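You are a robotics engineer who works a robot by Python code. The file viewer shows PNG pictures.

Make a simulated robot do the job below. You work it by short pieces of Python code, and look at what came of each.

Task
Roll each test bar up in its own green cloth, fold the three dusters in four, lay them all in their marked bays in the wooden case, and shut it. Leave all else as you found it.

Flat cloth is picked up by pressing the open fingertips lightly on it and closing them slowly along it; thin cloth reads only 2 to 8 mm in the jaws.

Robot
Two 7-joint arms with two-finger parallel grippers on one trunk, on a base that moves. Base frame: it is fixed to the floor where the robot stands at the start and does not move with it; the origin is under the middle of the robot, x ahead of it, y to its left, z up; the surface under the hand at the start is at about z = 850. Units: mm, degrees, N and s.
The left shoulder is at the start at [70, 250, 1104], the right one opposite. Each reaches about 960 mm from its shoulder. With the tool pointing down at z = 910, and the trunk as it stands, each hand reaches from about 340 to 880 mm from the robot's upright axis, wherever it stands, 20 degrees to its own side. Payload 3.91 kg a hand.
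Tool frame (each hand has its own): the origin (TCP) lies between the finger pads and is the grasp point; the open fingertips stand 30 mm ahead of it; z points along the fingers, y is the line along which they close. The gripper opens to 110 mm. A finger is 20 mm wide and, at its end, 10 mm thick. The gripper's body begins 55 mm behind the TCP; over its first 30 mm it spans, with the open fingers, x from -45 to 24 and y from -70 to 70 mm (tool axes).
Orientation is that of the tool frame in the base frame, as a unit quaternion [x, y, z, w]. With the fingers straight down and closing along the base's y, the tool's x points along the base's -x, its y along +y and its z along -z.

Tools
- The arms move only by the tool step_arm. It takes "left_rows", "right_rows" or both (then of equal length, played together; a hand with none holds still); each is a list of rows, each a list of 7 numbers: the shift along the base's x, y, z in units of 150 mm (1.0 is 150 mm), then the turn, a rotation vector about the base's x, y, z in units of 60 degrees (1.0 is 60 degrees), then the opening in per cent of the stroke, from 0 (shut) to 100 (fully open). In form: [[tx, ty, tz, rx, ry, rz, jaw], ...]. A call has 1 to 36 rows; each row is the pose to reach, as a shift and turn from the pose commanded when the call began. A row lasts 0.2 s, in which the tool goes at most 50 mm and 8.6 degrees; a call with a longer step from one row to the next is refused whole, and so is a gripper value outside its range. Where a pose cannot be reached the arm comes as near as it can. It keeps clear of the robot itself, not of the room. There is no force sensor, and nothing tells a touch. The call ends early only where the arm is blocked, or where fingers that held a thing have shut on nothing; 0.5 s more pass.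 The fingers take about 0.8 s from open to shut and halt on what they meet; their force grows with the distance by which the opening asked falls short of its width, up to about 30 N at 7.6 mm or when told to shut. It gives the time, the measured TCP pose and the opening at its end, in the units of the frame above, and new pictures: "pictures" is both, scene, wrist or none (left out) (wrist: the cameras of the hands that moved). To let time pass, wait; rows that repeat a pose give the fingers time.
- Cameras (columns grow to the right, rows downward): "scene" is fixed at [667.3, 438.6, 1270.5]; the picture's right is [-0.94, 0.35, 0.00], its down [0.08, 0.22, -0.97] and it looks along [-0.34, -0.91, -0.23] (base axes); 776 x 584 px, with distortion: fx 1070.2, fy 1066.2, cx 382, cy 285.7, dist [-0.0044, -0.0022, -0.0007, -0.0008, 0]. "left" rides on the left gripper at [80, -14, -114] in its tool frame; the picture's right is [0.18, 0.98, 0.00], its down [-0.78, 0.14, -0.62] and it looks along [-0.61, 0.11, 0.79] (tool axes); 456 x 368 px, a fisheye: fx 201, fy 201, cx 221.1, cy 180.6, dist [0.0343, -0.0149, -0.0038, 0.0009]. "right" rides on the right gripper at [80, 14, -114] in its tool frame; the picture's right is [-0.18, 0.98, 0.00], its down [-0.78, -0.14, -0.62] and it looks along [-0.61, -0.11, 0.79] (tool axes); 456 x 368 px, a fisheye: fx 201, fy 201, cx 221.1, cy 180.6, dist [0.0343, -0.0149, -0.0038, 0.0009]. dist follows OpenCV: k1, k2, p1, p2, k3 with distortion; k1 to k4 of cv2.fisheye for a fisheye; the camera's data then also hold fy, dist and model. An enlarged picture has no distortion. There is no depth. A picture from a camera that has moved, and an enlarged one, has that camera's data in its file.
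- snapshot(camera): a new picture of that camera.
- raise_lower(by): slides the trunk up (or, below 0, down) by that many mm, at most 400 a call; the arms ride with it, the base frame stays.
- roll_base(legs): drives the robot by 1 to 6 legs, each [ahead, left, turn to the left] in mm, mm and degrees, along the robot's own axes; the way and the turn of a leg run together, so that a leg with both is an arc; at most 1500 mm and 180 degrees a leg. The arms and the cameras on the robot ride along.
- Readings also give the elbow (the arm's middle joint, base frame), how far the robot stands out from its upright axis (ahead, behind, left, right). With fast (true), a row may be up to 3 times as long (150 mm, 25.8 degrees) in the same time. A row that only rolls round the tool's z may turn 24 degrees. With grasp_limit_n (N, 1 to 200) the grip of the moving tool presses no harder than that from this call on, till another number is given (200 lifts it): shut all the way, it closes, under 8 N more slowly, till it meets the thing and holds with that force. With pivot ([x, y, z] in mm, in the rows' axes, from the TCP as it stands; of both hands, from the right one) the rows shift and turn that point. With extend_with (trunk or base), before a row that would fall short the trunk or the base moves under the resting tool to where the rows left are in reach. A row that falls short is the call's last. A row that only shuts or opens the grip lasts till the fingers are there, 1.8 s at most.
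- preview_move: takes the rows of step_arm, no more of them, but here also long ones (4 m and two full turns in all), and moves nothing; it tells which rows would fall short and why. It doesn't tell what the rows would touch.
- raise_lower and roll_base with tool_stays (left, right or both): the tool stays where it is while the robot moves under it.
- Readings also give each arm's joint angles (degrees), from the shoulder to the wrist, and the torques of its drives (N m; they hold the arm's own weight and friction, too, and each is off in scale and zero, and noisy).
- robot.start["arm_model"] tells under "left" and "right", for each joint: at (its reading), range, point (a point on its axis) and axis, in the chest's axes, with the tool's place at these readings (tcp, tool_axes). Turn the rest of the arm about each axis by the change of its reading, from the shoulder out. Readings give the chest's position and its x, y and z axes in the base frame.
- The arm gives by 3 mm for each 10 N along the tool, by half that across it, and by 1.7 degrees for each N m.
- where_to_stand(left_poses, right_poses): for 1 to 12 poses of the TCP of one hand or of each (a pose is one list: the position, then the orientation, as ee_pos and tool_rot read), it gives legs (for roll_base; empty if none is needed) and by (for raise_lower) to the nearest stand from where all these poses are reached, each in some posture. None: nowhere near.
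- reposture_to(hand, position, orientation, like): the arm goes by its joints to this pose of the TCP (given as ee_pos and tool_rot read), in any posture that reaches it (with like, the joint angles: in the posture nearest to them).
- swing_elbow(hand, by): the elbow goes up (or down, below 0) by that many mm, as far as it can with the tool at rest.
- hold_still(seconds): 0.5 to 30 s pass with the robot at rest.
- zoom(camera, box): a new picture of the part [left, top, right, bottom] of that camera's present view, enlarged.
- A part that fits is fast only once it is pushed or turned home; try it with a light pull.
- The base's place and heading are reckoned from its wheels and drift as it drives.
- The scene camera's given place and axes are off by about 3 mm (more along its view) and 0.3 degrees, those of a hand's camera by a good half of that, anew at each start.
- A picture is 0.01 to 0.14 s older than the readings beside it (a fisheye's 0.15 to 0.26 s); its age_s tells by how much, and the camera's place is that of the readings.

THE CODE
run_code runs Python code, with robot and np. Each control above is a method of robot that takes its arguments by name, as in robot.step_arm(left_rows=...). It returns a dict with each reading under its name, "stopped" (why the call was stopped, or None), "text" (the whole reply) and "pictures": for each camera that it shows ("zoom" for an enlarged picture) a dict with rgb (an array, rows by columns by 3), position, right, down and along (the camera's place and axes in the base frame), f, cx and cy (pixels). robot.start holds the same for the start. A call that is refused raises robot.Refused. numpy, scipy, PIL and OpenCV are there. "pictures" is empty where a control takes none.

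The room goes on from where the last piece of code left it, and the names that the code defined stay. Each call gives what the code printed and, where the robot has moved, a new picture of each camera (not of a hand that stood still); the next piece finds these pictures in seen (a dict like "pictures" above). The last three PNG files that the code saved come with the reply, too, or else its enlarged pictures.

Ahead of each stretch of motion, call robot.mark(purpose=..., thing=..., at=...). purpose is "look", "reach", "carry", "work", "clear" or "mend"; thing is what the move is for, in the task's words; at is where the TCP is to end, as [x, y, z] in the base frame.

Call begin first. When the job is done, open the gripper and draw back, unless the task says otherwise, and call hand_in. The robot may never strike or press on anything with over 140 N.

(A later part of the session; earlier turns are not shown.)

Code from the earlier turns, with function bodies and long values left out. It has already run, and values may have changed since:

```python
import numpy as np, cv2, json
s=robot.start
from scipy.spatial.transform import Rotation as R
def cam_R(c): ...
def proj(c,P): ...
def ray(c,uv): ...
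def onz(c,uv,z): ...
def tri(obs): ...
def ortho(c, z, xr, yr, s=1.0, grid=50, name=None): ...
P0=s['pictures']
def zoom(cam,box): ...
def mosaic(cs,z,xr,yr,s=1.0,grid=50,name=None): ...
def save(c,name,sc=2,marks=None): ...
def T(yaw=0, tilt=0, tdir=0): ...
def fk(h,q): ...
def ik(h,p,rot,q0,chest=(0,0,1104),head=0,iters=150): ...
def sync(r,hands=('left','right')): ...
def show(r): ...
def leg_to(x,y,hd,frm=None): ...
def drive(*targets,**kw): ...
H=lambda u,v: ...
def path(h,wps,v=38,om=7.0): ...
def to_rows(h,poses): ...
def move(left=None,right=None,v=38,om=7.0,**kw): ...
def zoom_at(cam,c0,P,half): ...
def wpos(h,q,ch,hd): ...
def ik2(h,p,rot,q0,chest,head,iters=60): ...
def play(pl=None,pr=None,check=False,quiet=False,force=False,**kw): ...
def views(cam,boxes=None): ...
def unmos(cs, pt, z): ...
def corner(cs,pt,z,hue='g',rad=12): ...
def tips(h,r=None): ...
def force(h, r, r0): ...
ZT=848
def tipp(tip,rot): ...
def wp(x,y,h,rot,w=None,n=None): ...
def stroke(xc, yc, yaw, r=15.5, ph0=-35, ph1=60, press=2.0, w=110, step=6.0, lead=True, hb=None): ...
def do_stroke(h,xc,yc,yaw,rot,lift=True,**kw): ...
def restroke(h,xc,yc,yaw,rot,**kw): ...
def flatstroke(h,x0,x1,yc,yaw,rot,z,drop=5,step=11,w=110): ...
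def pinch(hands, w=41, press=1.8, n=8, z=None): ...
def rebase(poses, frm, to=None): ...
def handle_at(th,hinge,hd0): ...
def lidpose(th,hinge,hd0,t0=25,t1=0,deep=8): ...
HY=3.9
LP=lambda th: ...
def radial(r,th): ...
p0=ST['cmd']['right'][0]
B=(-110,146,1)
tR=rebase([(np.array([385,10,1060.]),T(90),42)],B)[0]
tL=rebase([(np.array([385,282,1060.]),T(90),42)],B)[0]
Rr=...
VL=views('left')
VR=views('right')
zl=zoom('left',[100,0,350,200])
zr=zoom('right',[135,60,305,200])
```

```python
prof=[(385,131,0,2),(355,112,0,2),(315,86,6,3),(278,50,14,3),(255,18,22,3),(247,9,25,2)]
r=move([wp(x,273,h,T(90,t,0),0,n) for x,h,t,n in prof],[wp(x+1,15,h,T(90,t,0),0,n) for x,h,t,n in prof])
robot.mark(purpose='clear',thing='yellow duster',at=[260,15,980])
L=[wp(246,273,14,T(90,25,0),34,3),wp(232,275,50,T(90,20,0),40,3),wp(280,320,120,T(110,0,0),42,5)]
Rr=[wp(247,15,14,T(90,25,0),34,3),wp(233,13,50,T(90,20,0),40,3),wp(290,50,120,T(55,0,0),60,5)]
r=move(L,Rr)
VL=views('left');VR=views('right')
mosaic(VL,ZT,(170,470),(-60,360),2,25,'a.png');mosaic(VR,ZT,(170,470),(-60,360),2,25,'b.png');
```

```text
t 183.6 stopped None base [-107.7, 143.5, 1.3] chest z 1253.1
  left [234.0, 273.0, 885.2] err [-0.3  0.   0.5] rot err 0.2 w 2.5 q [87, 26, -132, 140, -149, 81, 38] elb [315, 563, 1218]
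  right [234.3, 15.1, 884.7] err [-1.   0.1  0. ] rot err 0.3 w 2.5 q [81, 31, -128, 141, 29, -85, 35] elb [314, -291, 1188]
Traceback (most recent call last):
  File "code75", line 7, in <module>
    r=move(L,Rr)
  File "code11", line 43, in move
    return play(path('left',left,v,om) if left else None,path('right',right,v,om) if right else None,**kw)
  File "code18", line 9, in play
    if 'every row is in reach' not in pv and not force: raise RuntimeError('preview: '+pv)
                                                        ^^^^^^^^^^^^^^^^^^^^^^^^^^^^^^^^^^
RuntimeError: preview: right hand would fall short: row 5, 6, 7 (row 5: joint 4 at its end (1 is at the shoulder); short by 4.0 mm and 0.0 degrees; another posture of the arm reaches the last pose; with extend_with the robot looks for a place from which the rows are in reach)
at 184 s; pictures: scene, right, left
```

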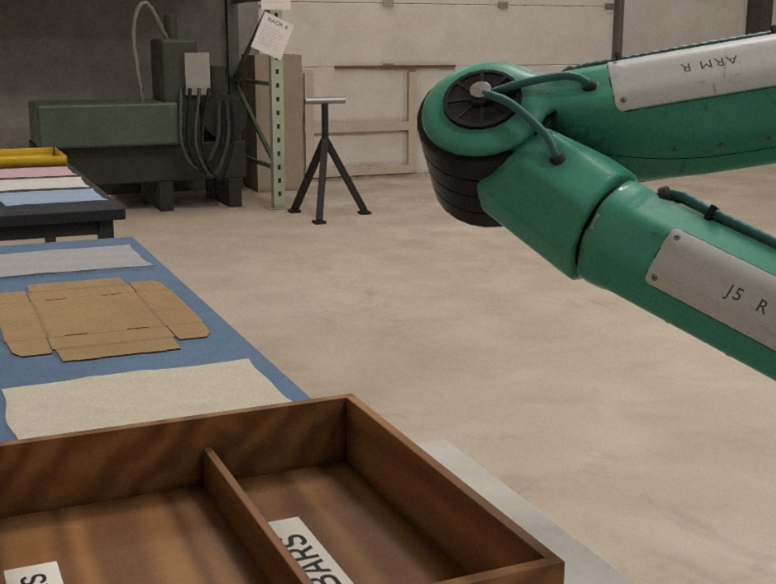

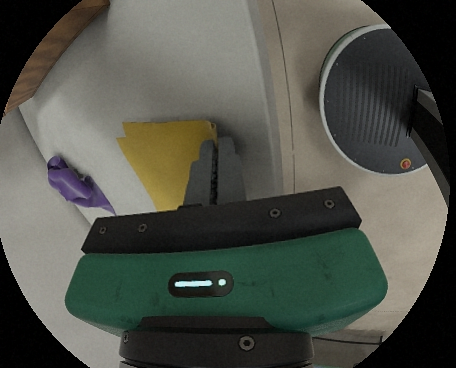

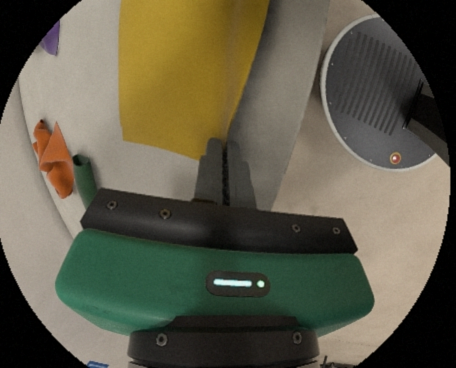

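```python
L=[wp(247,273,14,T(90,24,0),34,3),wp(243,275,50,T(90,12,0),40,3),wp(290,350,130,T(90,0,0),42,4)]
Rr=[wp(248,15,14,T(90,24,0),34,3),wp(244,13,50,T(90,12,0),40,3),wp(310,100,110,T(10,0,0),70,11)]
r=move(L,Rr,om=8)
VL=views('left');VR=views('right')
mosaic(VL,ZT,(170,470),(-60,360),2,25,'a.png');mosaic(VR,ZT,(170,470),(-60,360),2,25,'b.png');
```

```text
t 187.8 stopped None base [-107.7, 143.5, 1.3] chest z 1254.4
  left [289.8, 350.6, 1008.7] err [-0.2  0.6  0.2] rot err 0.2 w 41.4 q [112, 47, -125, 134, -92, 66, -8] elb [216, 682, 1350]
  right [309.3, 101.1, 988.1] err [-0.7  1.1 -0.4] rot err 0.2 w 70.1 q [87, 28, -100, 123, 82, -82, 87] elb [332, -265, 1233]
at 188 s; pictures: scene, right, left, a.png, b.png
```

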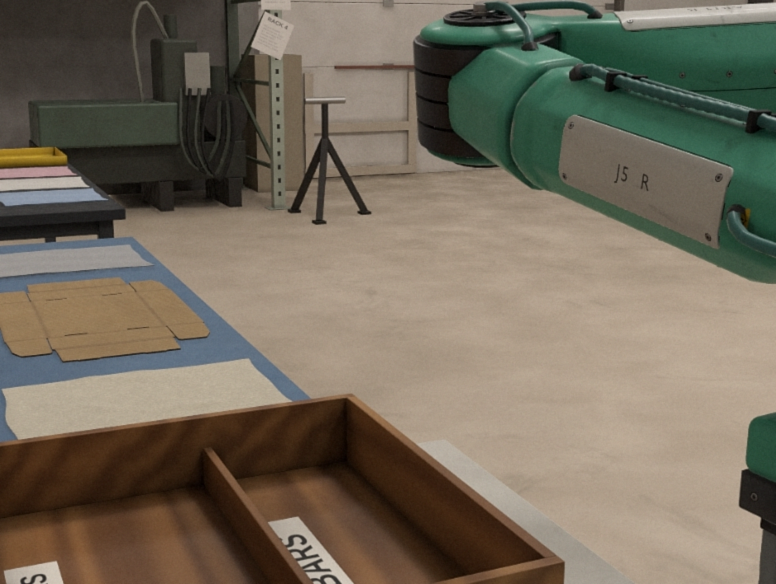

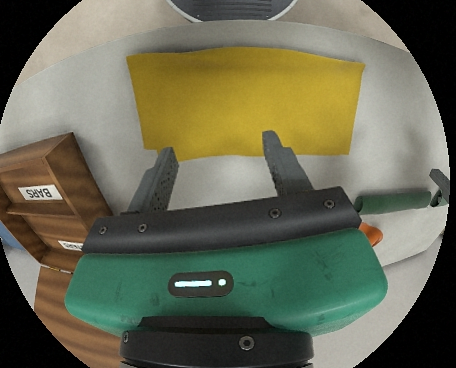

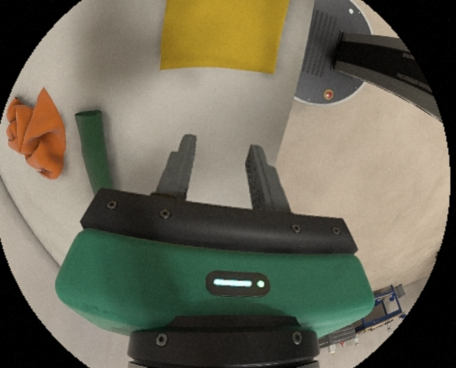

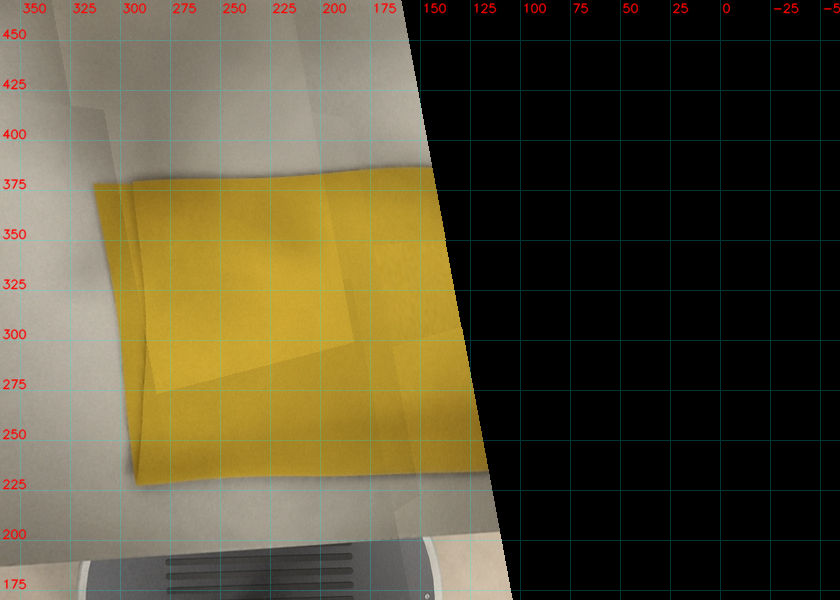

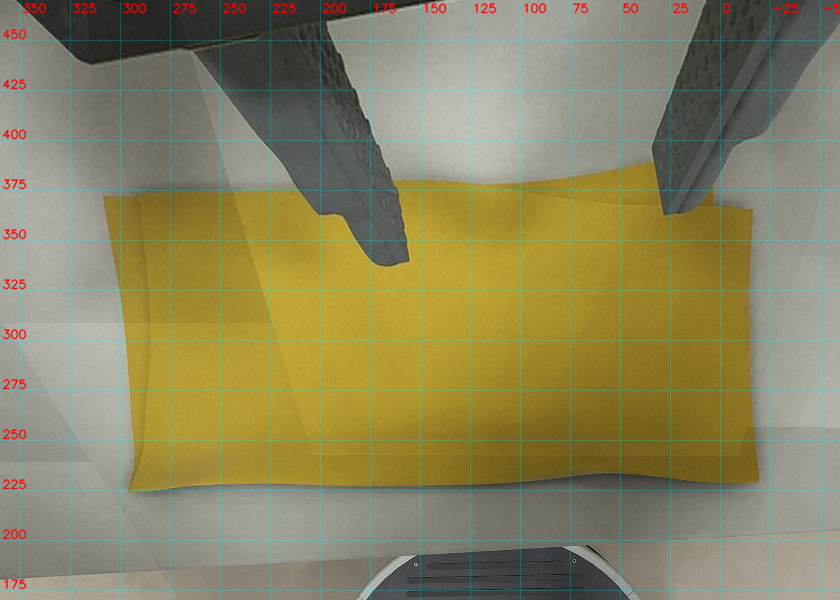

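```python
def camat(h,p,rot):
    c0=P0[h]; r0_=R.from_quat(s[h+'_tool_rot']); Q=rot*r0_.inv()
    c=dict(c0); c['position']=np.array(p)+Q.apply(c0['position']-np.array(s[h+'_ee_pos']))
    for k in ('right','down','along'): c[k]=Q.apply(c0[k])
    return c
print(onz(camat('right',[390.6,16.7,879.3],T(90)),[(88,153),(379,116)],848))
print(onz(camat('left',[388.5,272.3,877.9],T(90)),[(83,155),(341,199)],848))
save(zoom('right',[120,110,200,185]),'a.png',1.5)
```

```text
[[ 5.15770509e+02 -7.58442727e+00  8.48000000e+02]
 [ 2.45542443e+02  2.41790263e-01  8.48000000e+02]]
[[519.17280106 295.85228116 848.        ]
 [246.38152699 303.82157791 848.        ]]
at 188 s; pictures: a.png
```

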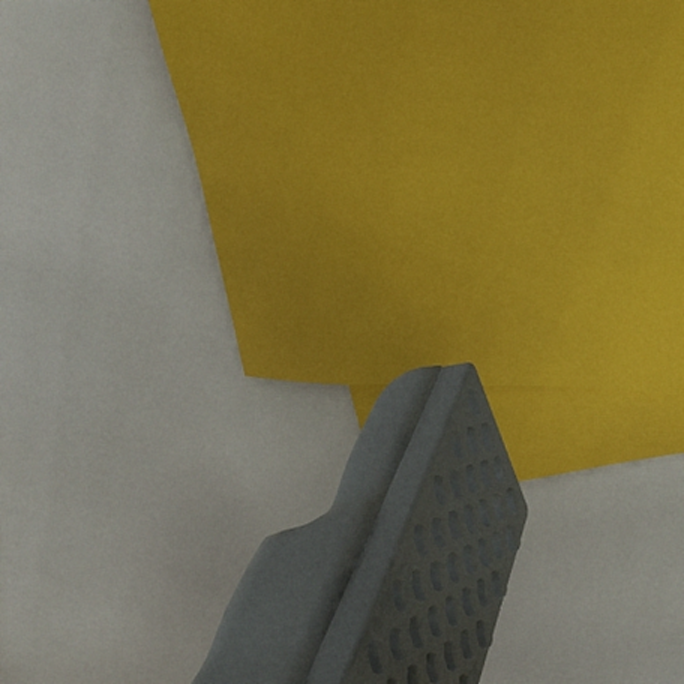

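```python
robot.mark(purpose='mend',thing='yellow duster',at=[376,14,879])
r0=move([([357,273,900],T(90),0,5),([357,273,885],None,0,2)],[([350,0,900],T(0),0,5),([350,0,886],None,0,2)],quiet=True)
r=move([([357,273,878],None,0,2)],[([350,0,879],None,0,2)]); print(force('left',r,r0),force('right',r,r0))
r=move([([358,288,878],None,0,5)],[([373,14,879],None,0,5)])
VL=views('left');VR=views('right')
mosaic(VL,ZT,(170,470),(-60,360),2,25,'a.png');mosaic(VR,ZT,(170,470),(-60,360),2,25,'b.png');
```

```text
t 190.9 stopped None base [-107.7, 143.5, 1.3] chest z 1253.5
  left [356.7, 272.8, 879.0] err [-0.3 -0.2  1. ] rot err 0.1 w 0.0 q [95, 29, -126, 114, -101, 58, -4] elb [307, 582, 1270]
  right [349.0, 0.6, 880.6] err [-1.   0.6  1.6] rot err 0.3 w 0.0 q [79, 41, -107, 118, 70, -73, 82] elb [278, -346, 1186]
[0.  1.1 4.4] [1.  1.5 3. ]
t 192.2 stopped None base [-107.7, 143.5, 1.3] chest z 1255.7
  left [358.2, 288.0, 879.1] err [0.2 0.  1.1] rot err 0.1 w 0.0 q [95, 31, -127, 114, -101, 57, -6] elb [301, 593, 1274]
  right [371.3, 15.0, 880.2] err [-1.7  1.   1.2] rot err 0.4 w 0.0 q [78, 38, -106, 113, 72, -73, 80] elb [289, -329, 1186]
at 192 s; pictures: scene, right, left, a.png, b.png
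```

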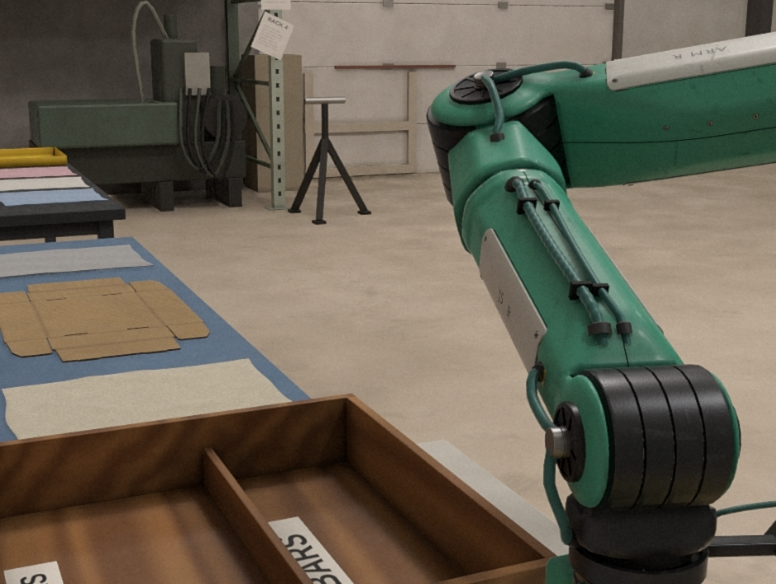

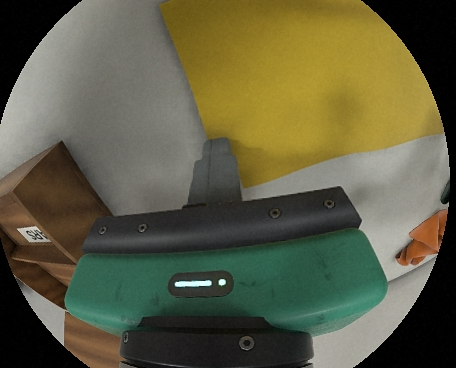

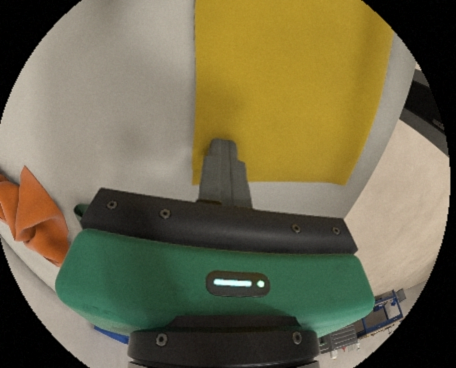

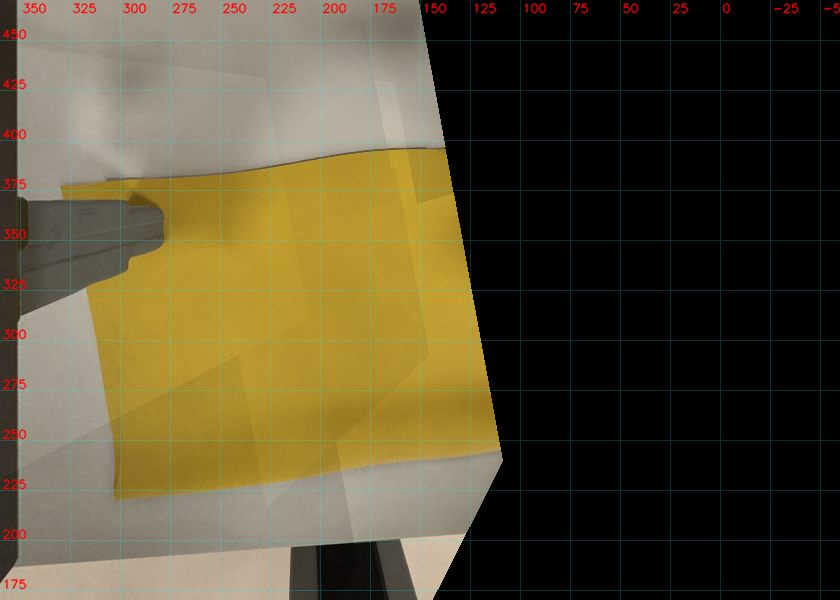

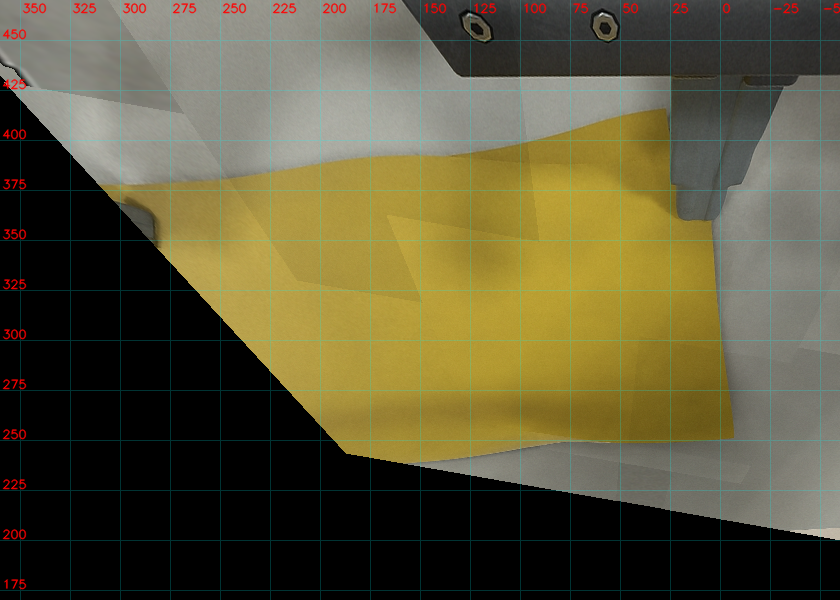

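```python
r=move([([358,290,895],None,0,2),([345,350,1000],T(90),42,4)],[([373,12,893],None,0,2),([400,-14,915],None,0,3)])
zr=zoom('right',[190,40,300,170]); 
VR=views('right',[[0,0,456,200],[190,40,300,170],[200,80,280,150]])
im=mosaic(VR,ZT+1,(290,440),(-50,100),6,10,'b.png')
```

```text
t 193.8 stopped None base [-107.7, 143.5, 1.2] chest z 1253.3
  left [345.4, 349.9, 1000.0] err [ 0.4 -0.1  0. ] rot err 0.2 w 41.8 q [110, 44, -124, 124, -89, 66, -16] elb [231, 670, 1344]
  right [399.3, -13.4, 915.3] err [-0.7  0.6  0.3] rot err 0.3 w 0.0 q [83, 42, -104, 112, 78, -74, 74] elb [279, -350, 1210]
at 194 s; pictures: scene, right, left, b.png
```

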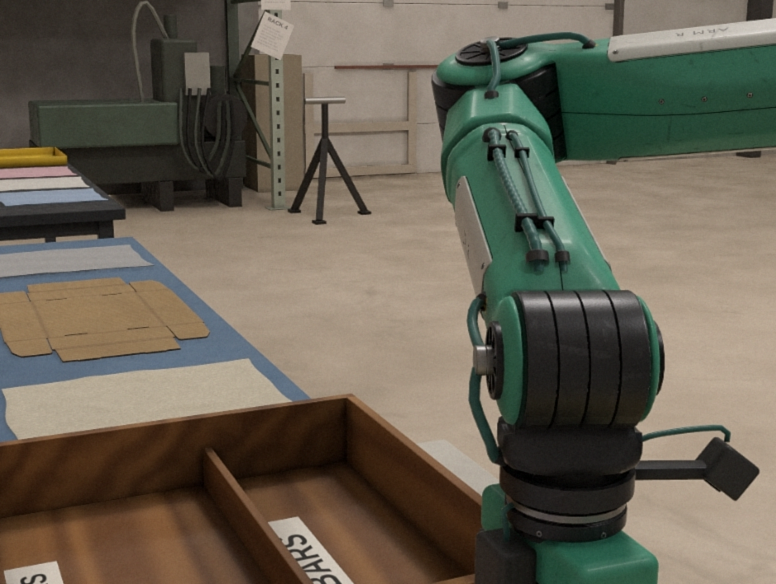

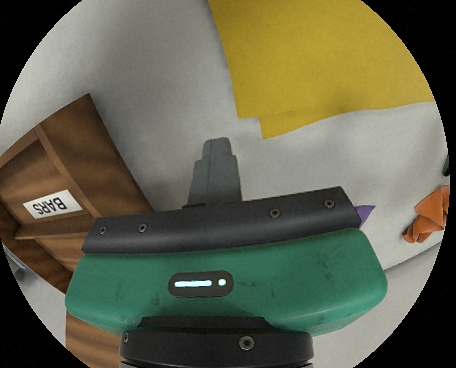

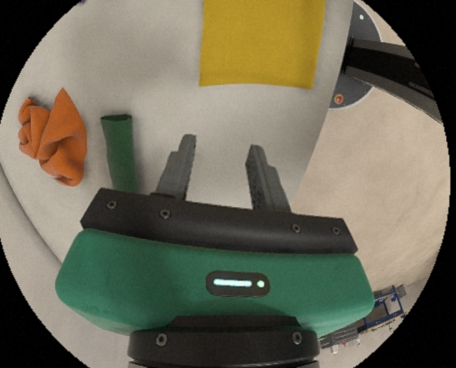

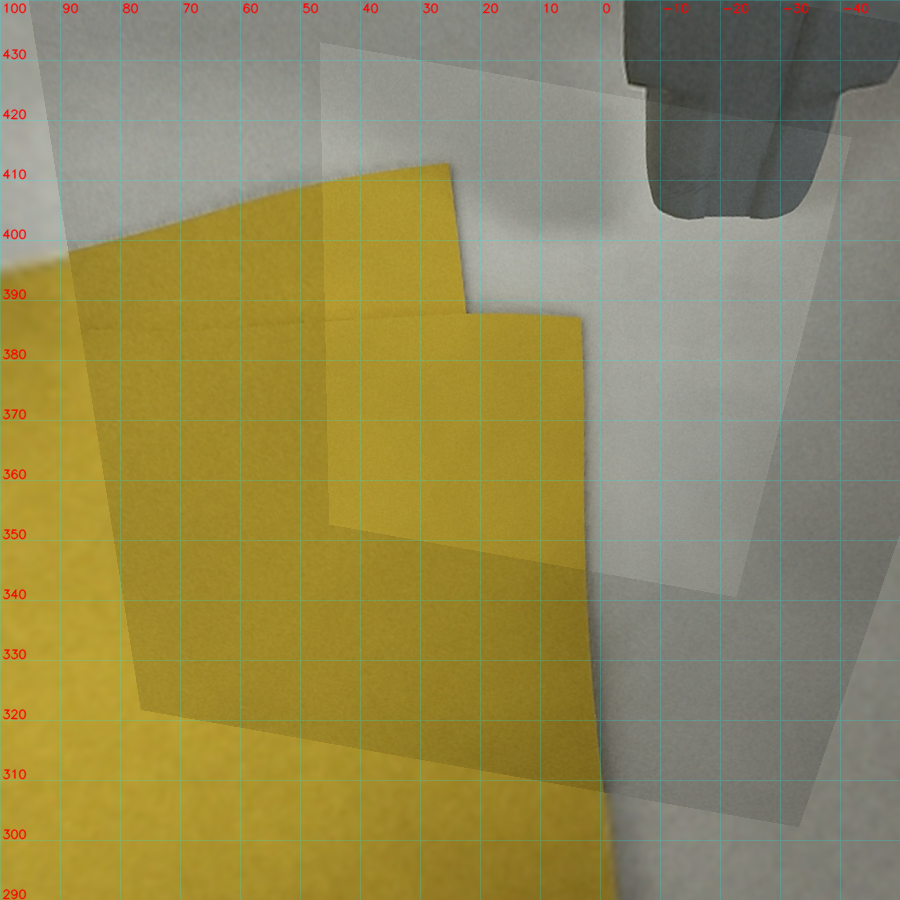

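```python
r=move(right=[([375,0,890],None,0,2),([374,0,878],None,0,2),([386,4.5,878],None,0,3),([399,10.5,878],None,0,3),([399,11,892],None,0,2),([350,110,950],T(5),50,5)])
VR=views('right'); mosaic(VR,ZT+1,(170,470),(-60,360),2,25,'b.png');
VL=views('left'); mosaic(VL,ZT+1,(170,470),(-60,360),2,25,'a.png');
```

```text
t 198.2 stopped None base [-107.7, 143.5, 1.3] chest z 1253.2
  left [344.9, 351.1, 999.9] err [-0.1  1.1 -0.1] rot err 0.2 w 41.8 q [110, 44, -124, 125, -89, 66, -16] elb [230, 670, 1344]
  right [349.5, 109.9, 950.0] err [-0.5 -0.1  0. ] rot err 0.2 w 50.5 q [84, 26, -101, 115, 79, -80, 87] elb [334, -254, 1212]
at 198 s; pictures: scene, right, b.png, a.png
```

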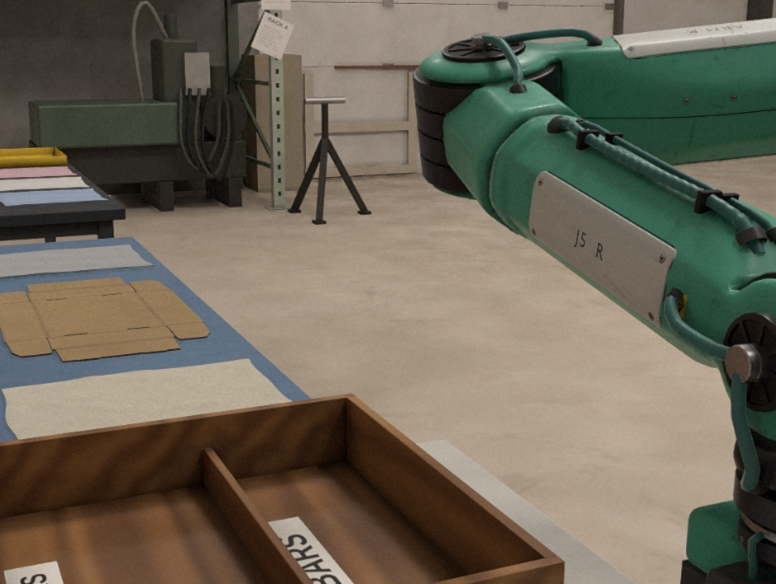

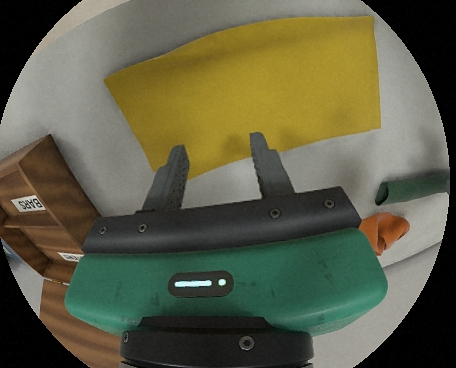

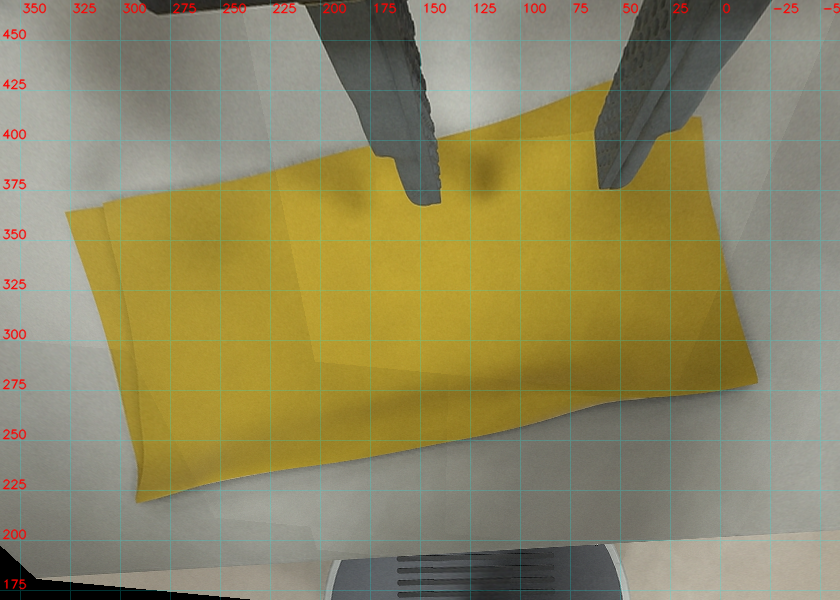

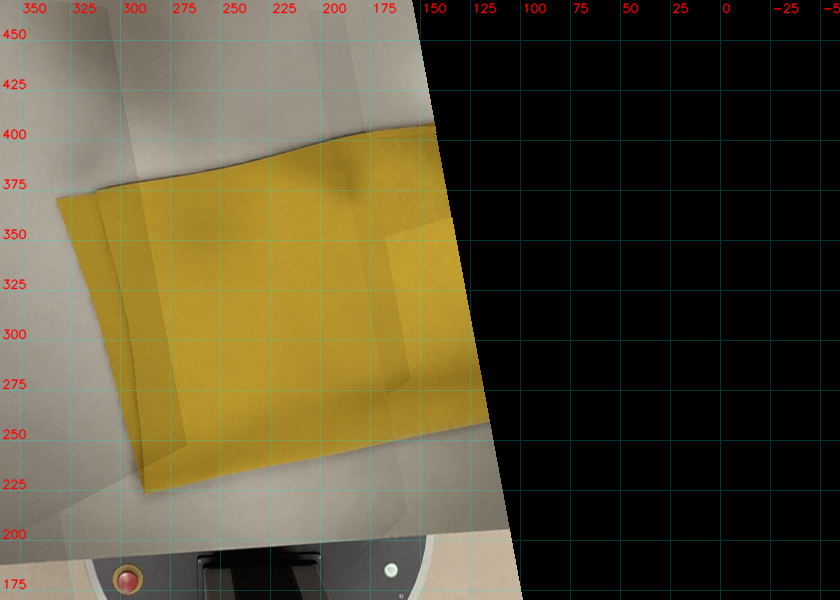

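```python
robot.mark(purpose='work',thing='yellow duster',at=[320,153,879])
r=pinch({'right':([320,153],T(12.5),[0,0])},w=48,n=8,z={'right':880.3},press=2.2)
VR=views('right'); mosaic(VR,ZT+1,(170,470),(-60,360),2,25,'b.png');
```

```text
right z 880.3 err 2.2 [-2.  -0.5  7.9]
t 208.6 stopped None base [-107.7, 143.5, 1.3] chest z 1253.6
  left [344.8, 351.0, 1000.1] err [-0.2  1.   0.1] rot err 0.2 w 41.8 q [110, 44, -124, 124, -90, 66, -16] elb [231, 670, 1344]
  right [319.5, 153.2, 880.2] err [-0.5  0.2  2.1] rot err 0.2 w 5.7 q [78, 19, -106, 111, 72, -76, 85] elb [343, -205, 1168]
at 209 s; pictures: scene, right, b.png
```

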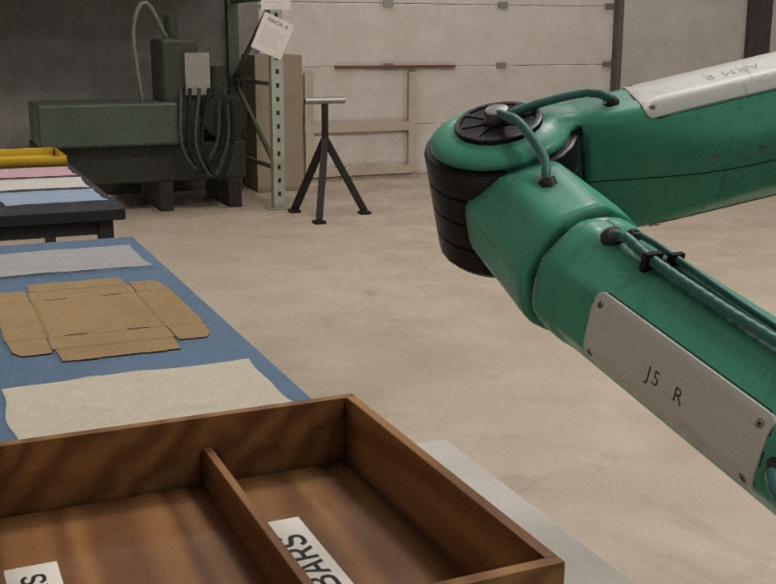

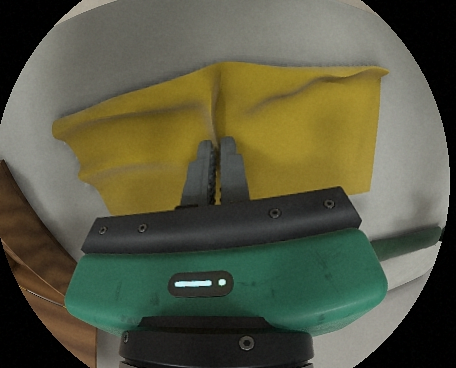

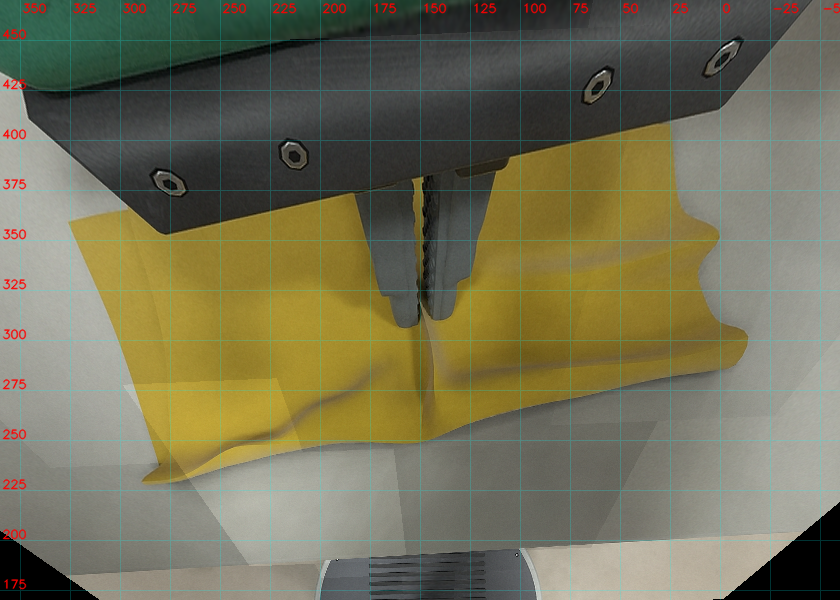

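```python
r=move(right=[wp(320,153,40,T(11),0,3),wp(315,140,175,T(3),0,7)])
zr=zoom('right',[135,30,305,200]); zs=zoom('scene',[560,380,776,584]); zl=zoom('left',[140,0,310,60])
save(np.hstack([zl['rgb'],zr['rgb']]),'a.png',1.5)
```

```text
t 211.2 stopped None base [-107.7, 143.5, 1.3] chest z 1253.1
  left [345.0, 350.9, 999.7] err [ 0.   0.9 -0.3] rot err 0.2 w 41.8 q [110, 44, -124, 125, -89, 66, -16] elb [230, 670, 1344]
  right [314.4, 140.7, 1053.2] err [-0.6  0.7 -0.3] rot err 0.2 w 2.1 q [91, 22, -92, 120, 90, -88, 96] elb [346, -229, 1260]
at 211 s; pictures: scene, right, a.png
```

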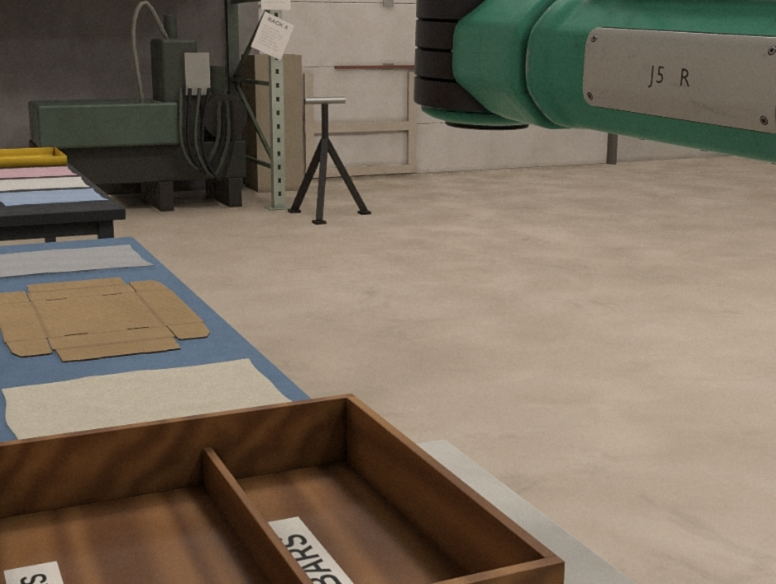

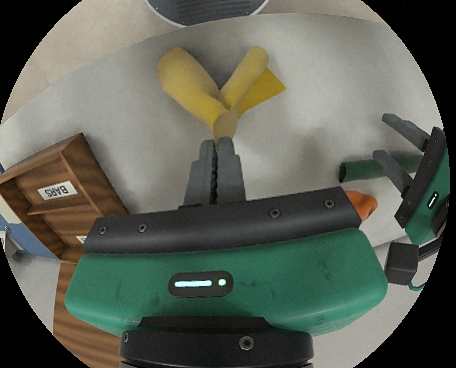

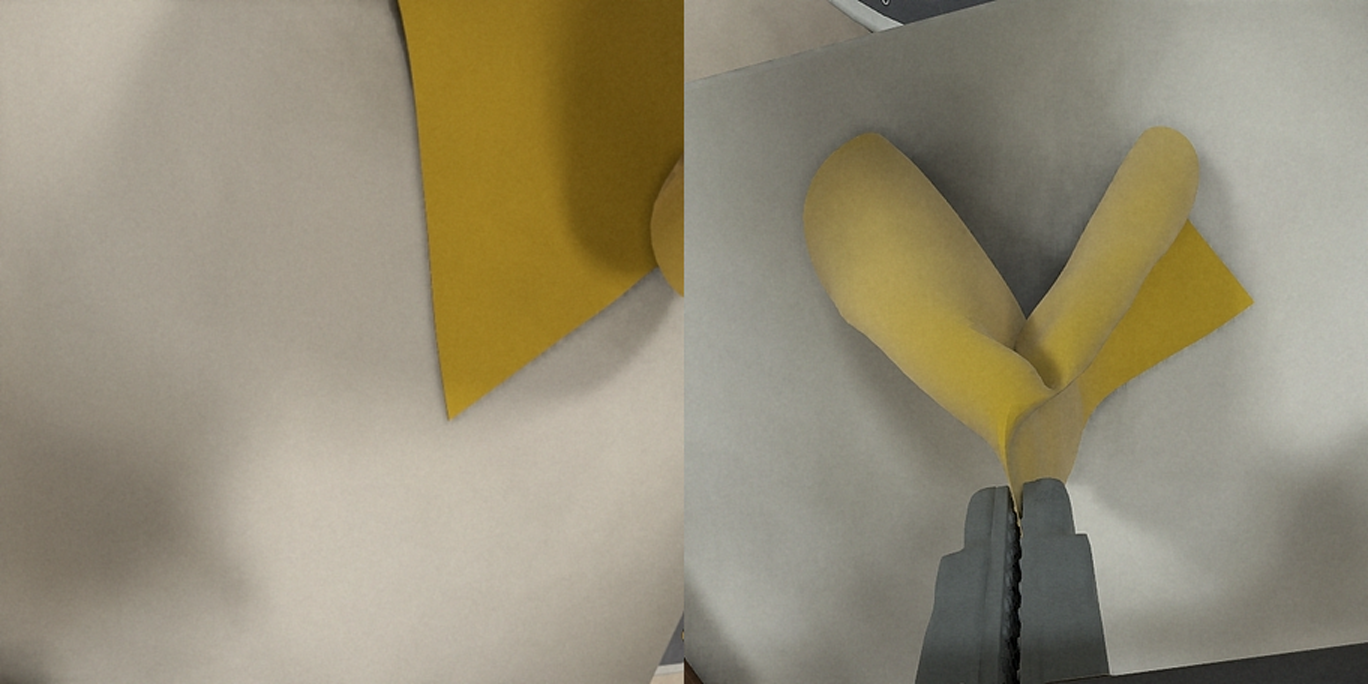

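```python
VR=views('right'); mosaic(VR,ZT,(170,470),(-60,360),2,25,'b.png');
VL=views('left'); mosaic(VL,ZT,(170,470),(-60,360),2,25,'a.png');
save(VL[1],'c.png',2)
```

```text
at 212 s; pictures: b.png, a.png, c.png
```

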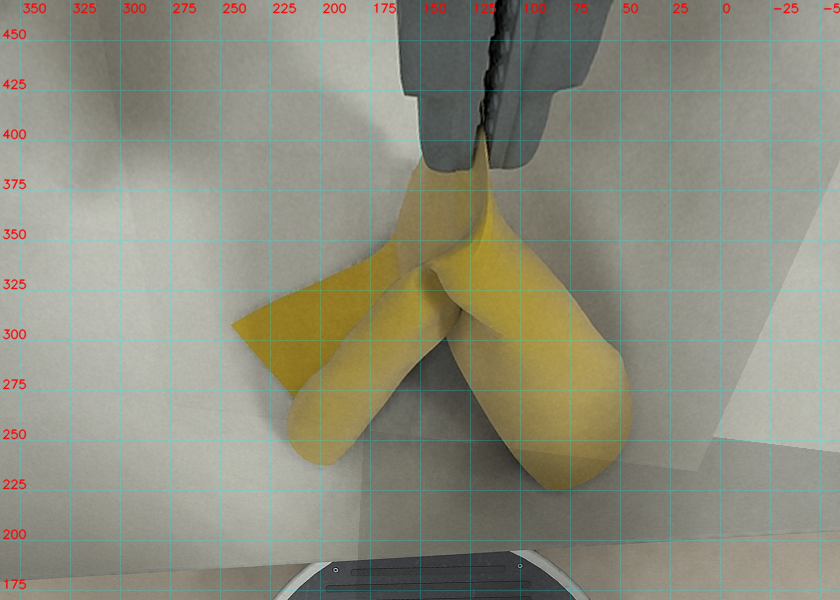

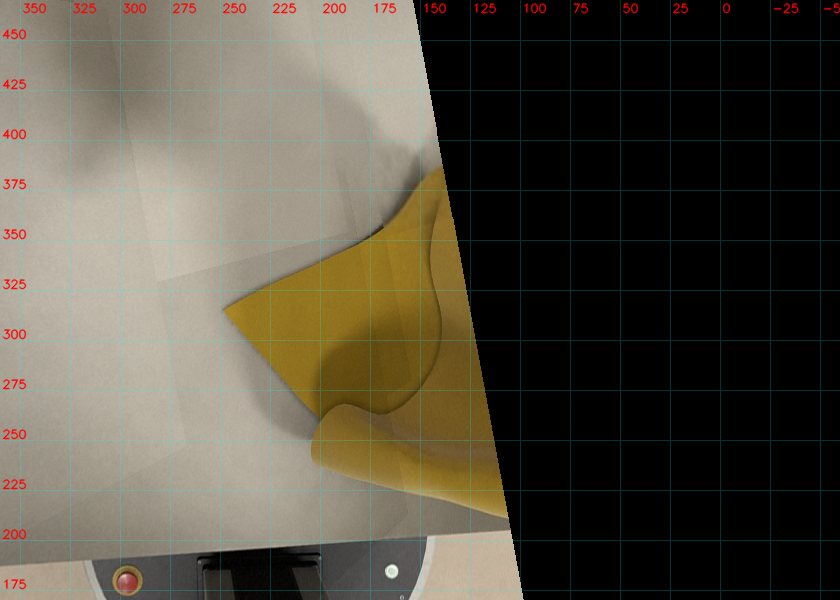

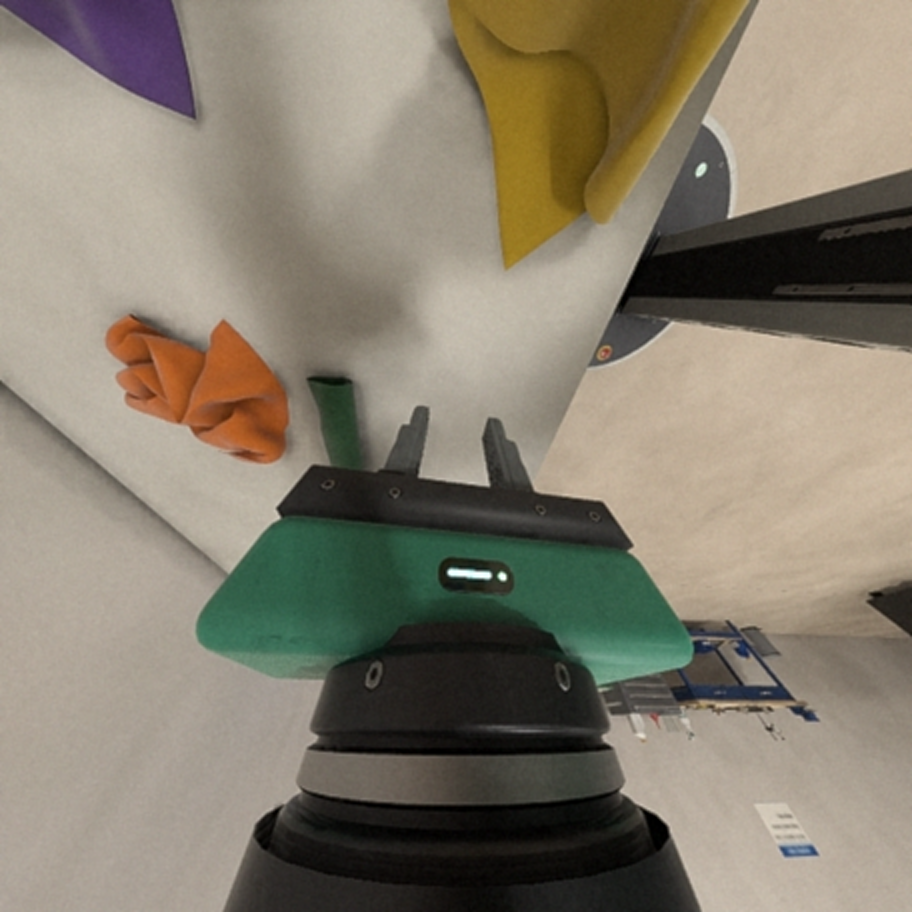

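```python
def pv(L=None,Rr=None):
    a={}
    if L: a['left']=path('left',L)
    if Rr: a['right']=path('right',Rr)
    n=max(len(v) for v in a.values())
    for h in a: a[h]+=[a[h][-1]]*(n-len(a[h]))
    k=int(np.ceil(n/36))
    print(n,robot.preview_move(**{h+'_rows':to_rows(h,p[::-1][::k][::-1]) for h,p in a.items()})['text'])
for gap,t in ((120,12),(110,8),(60,0),(20,0)):
    print(gap,t,end=' ')
    pv([wp(360+gap/2,330,100,T(180,t,180),40),wp(360+gap/2,150,0,T(180,t,180),40)],[wp(360-gap/2,150,0,T(0,t,0),40)])
```

```text
120 12 21 every row is in reach
110 8 21 every row is in reach
60 0 21 left hand would fall short: row 19, 20, 21 (row 19: the arm would meet the other arm; short by 34.0 mm and 0.0 degrees; another posture of the arm reaches the last pose; with extend_with the robot looks for a place from which the rows are in reach)
20 0 21 left hand would fall short: row 18, 19, 20, 21 (row 18: the arm would meet the other arm; short by 6.0 mm and 0.0 degrees; the last pose is in reach with the trunk moved by 50.0 mm; with extend_with the robot looks for a place from which the rows are in reach)
at 212 s; pictures: scene
```

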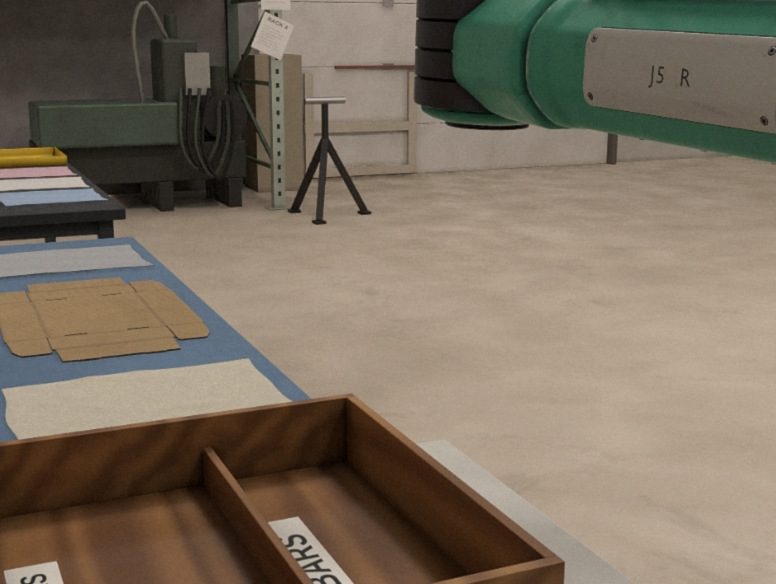

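```python
robot.mark(purpose='mend',thing='yellow duster',at=[308,216,878])
r=move([([335,320,985],None,42,3),([310,222,925],T(78.5),42,6)],[wp(335,35,120,T(0,15,90),0,6)])
VL=views('left'); mosaic(VL,ZT,(200,430),(60,330),3,25,'a.png');
VR=views('right'); mosaic(VR,ZT,(170,470),(-60,360),2,25,'b.png');
```

```text
t 214.8 stopped None base [-107.7, 143.5, 1.2] chest z 1254.1
  left [309.7, 221.3, 925.2] err [-0.3 -0.7  0.2] rot err 0.4 w 41.8 q [99, 23, -123, 121, -99, 61, -4] elb [323, 542, 1301]
  right [334.4, 27.0, 996.7] err [-0.6 -0.2 -0.8] rot err 0.1 w 2.1 q [82, 48, -93, 127, 82, -71, 80] elb [251, -382, 1212]
at 215 s; pictures: scene, right, left, a.png, b.png
```

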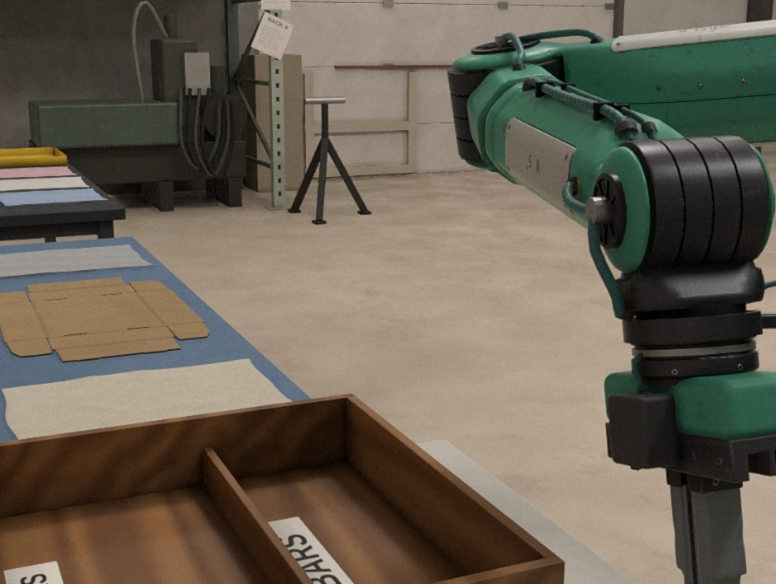

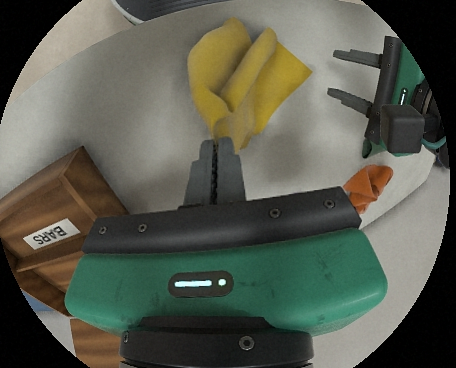

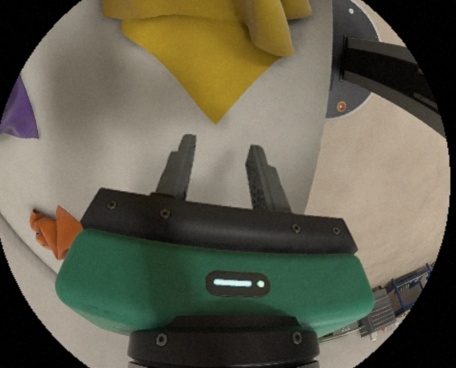

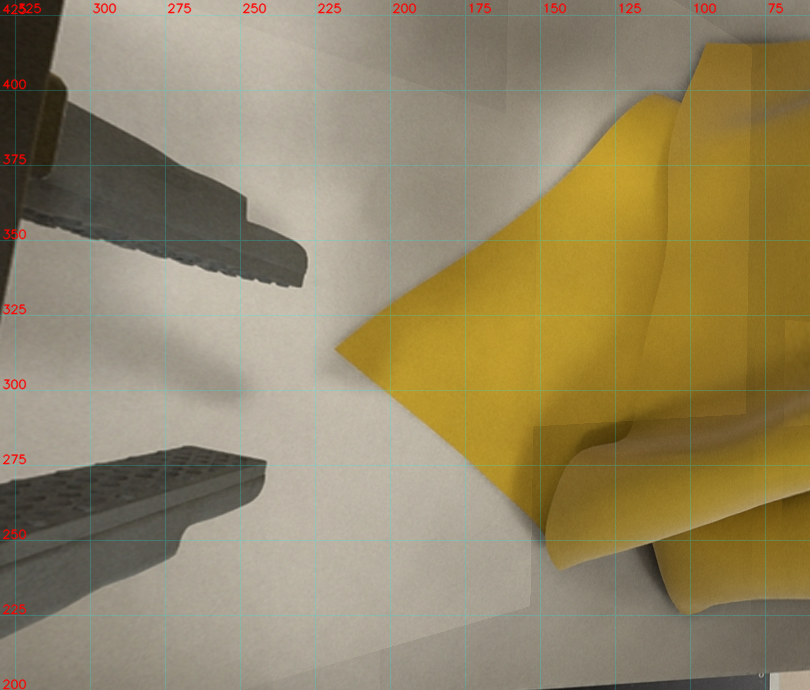

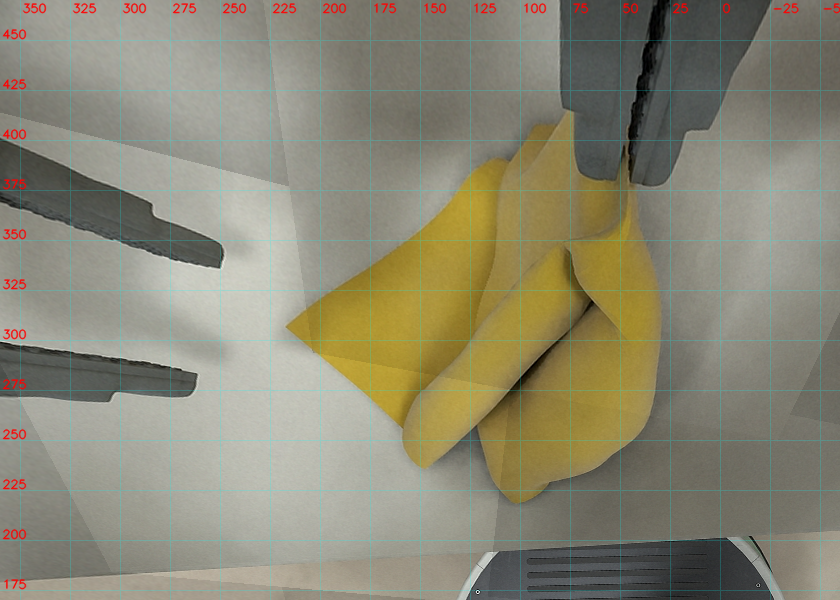

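```python
r=pinch({'left':([313.5,183],T(89),[0,0])},w=42,press=3.3,n=8)
save(zoom('left',[130,20,320,200]),'a.png',1.3)
```

```text
left z 878.2 err 3.0 [-0.1  1.7  8.5]
t 220.2 stopped None base [-107.7, 143.5, 1.3] chest z 1253.3
  left [313.6, 182.2, 878.2] err [ 0.1 -0.8  3. ] rot err 0.3 w 2.7 q [93, 16, -123, 114, -102, 60, 8] elb [340, 499, 1260]
  right [333.8, 27.4, 997.3] err [-1.2  0.2 -0.2] rot err 0.1 w 2.1 q [82, 48, -93, 127, 82, -71, 80] elb [251, -382, 1212]
at 220 s; pictures: scene, left, a.png
```

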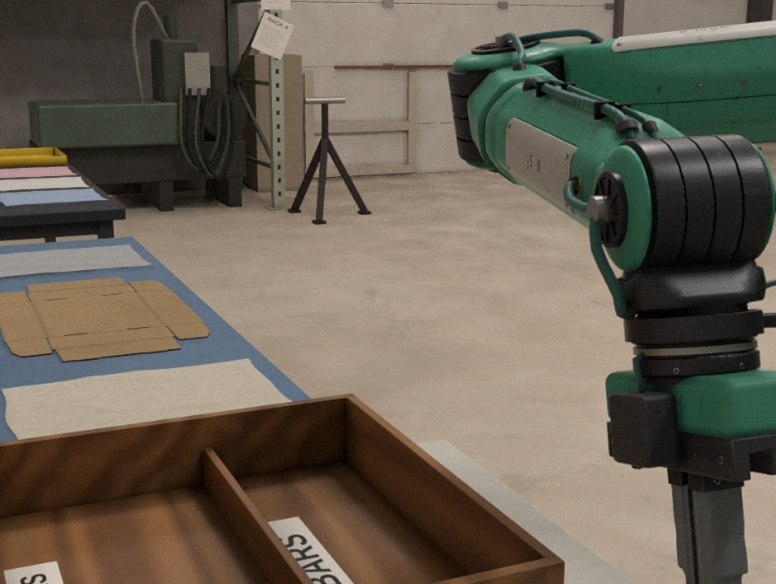

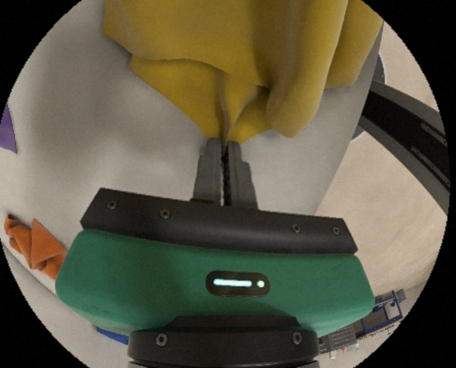

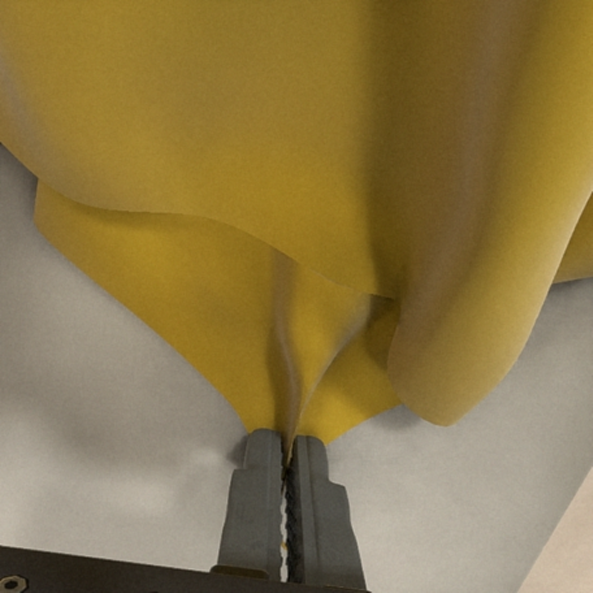

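```python
L=[wp(325,215,70,T(89),0,3),wp(420,280,200,T(89),0,5),wp(500,298,265,T(89),0,4)]
Rr=[wp(345,45,165,T(0,10,90),0,3),wp(420,75,230,T(0,3,90),0,5),wp(500,88,265,T(0),0,4)]
r=move(L,Rr)
zl=zoom('left',[100,0,350,200]);zr=zoom('right',[135,30,345,200])
save(np.hstack([zl['rgb'],zr['rgb']]),'a.png',1.5)
```

```text
t 223.8 stopped None base [-107.7, 143.5, 1.3] chest z 1253.5
  left [500.0, 297.8, 1143.6] err [-0.  -0.2  0.1] rot err 0.2 w 2.7 q [113, 31, -111, 94, -71, 81, -34] elb [276, 592, 1387]
  right [499.5, 87.7, 1143.0] err [-0.5 -0.3 -0.5] rot err 0.2 w 2.1 q [98, 25, -89, 91, 97, -94, 68] elb [336, -247, 1307]
at 224 s; pictures: scene, right, left, a.png
```

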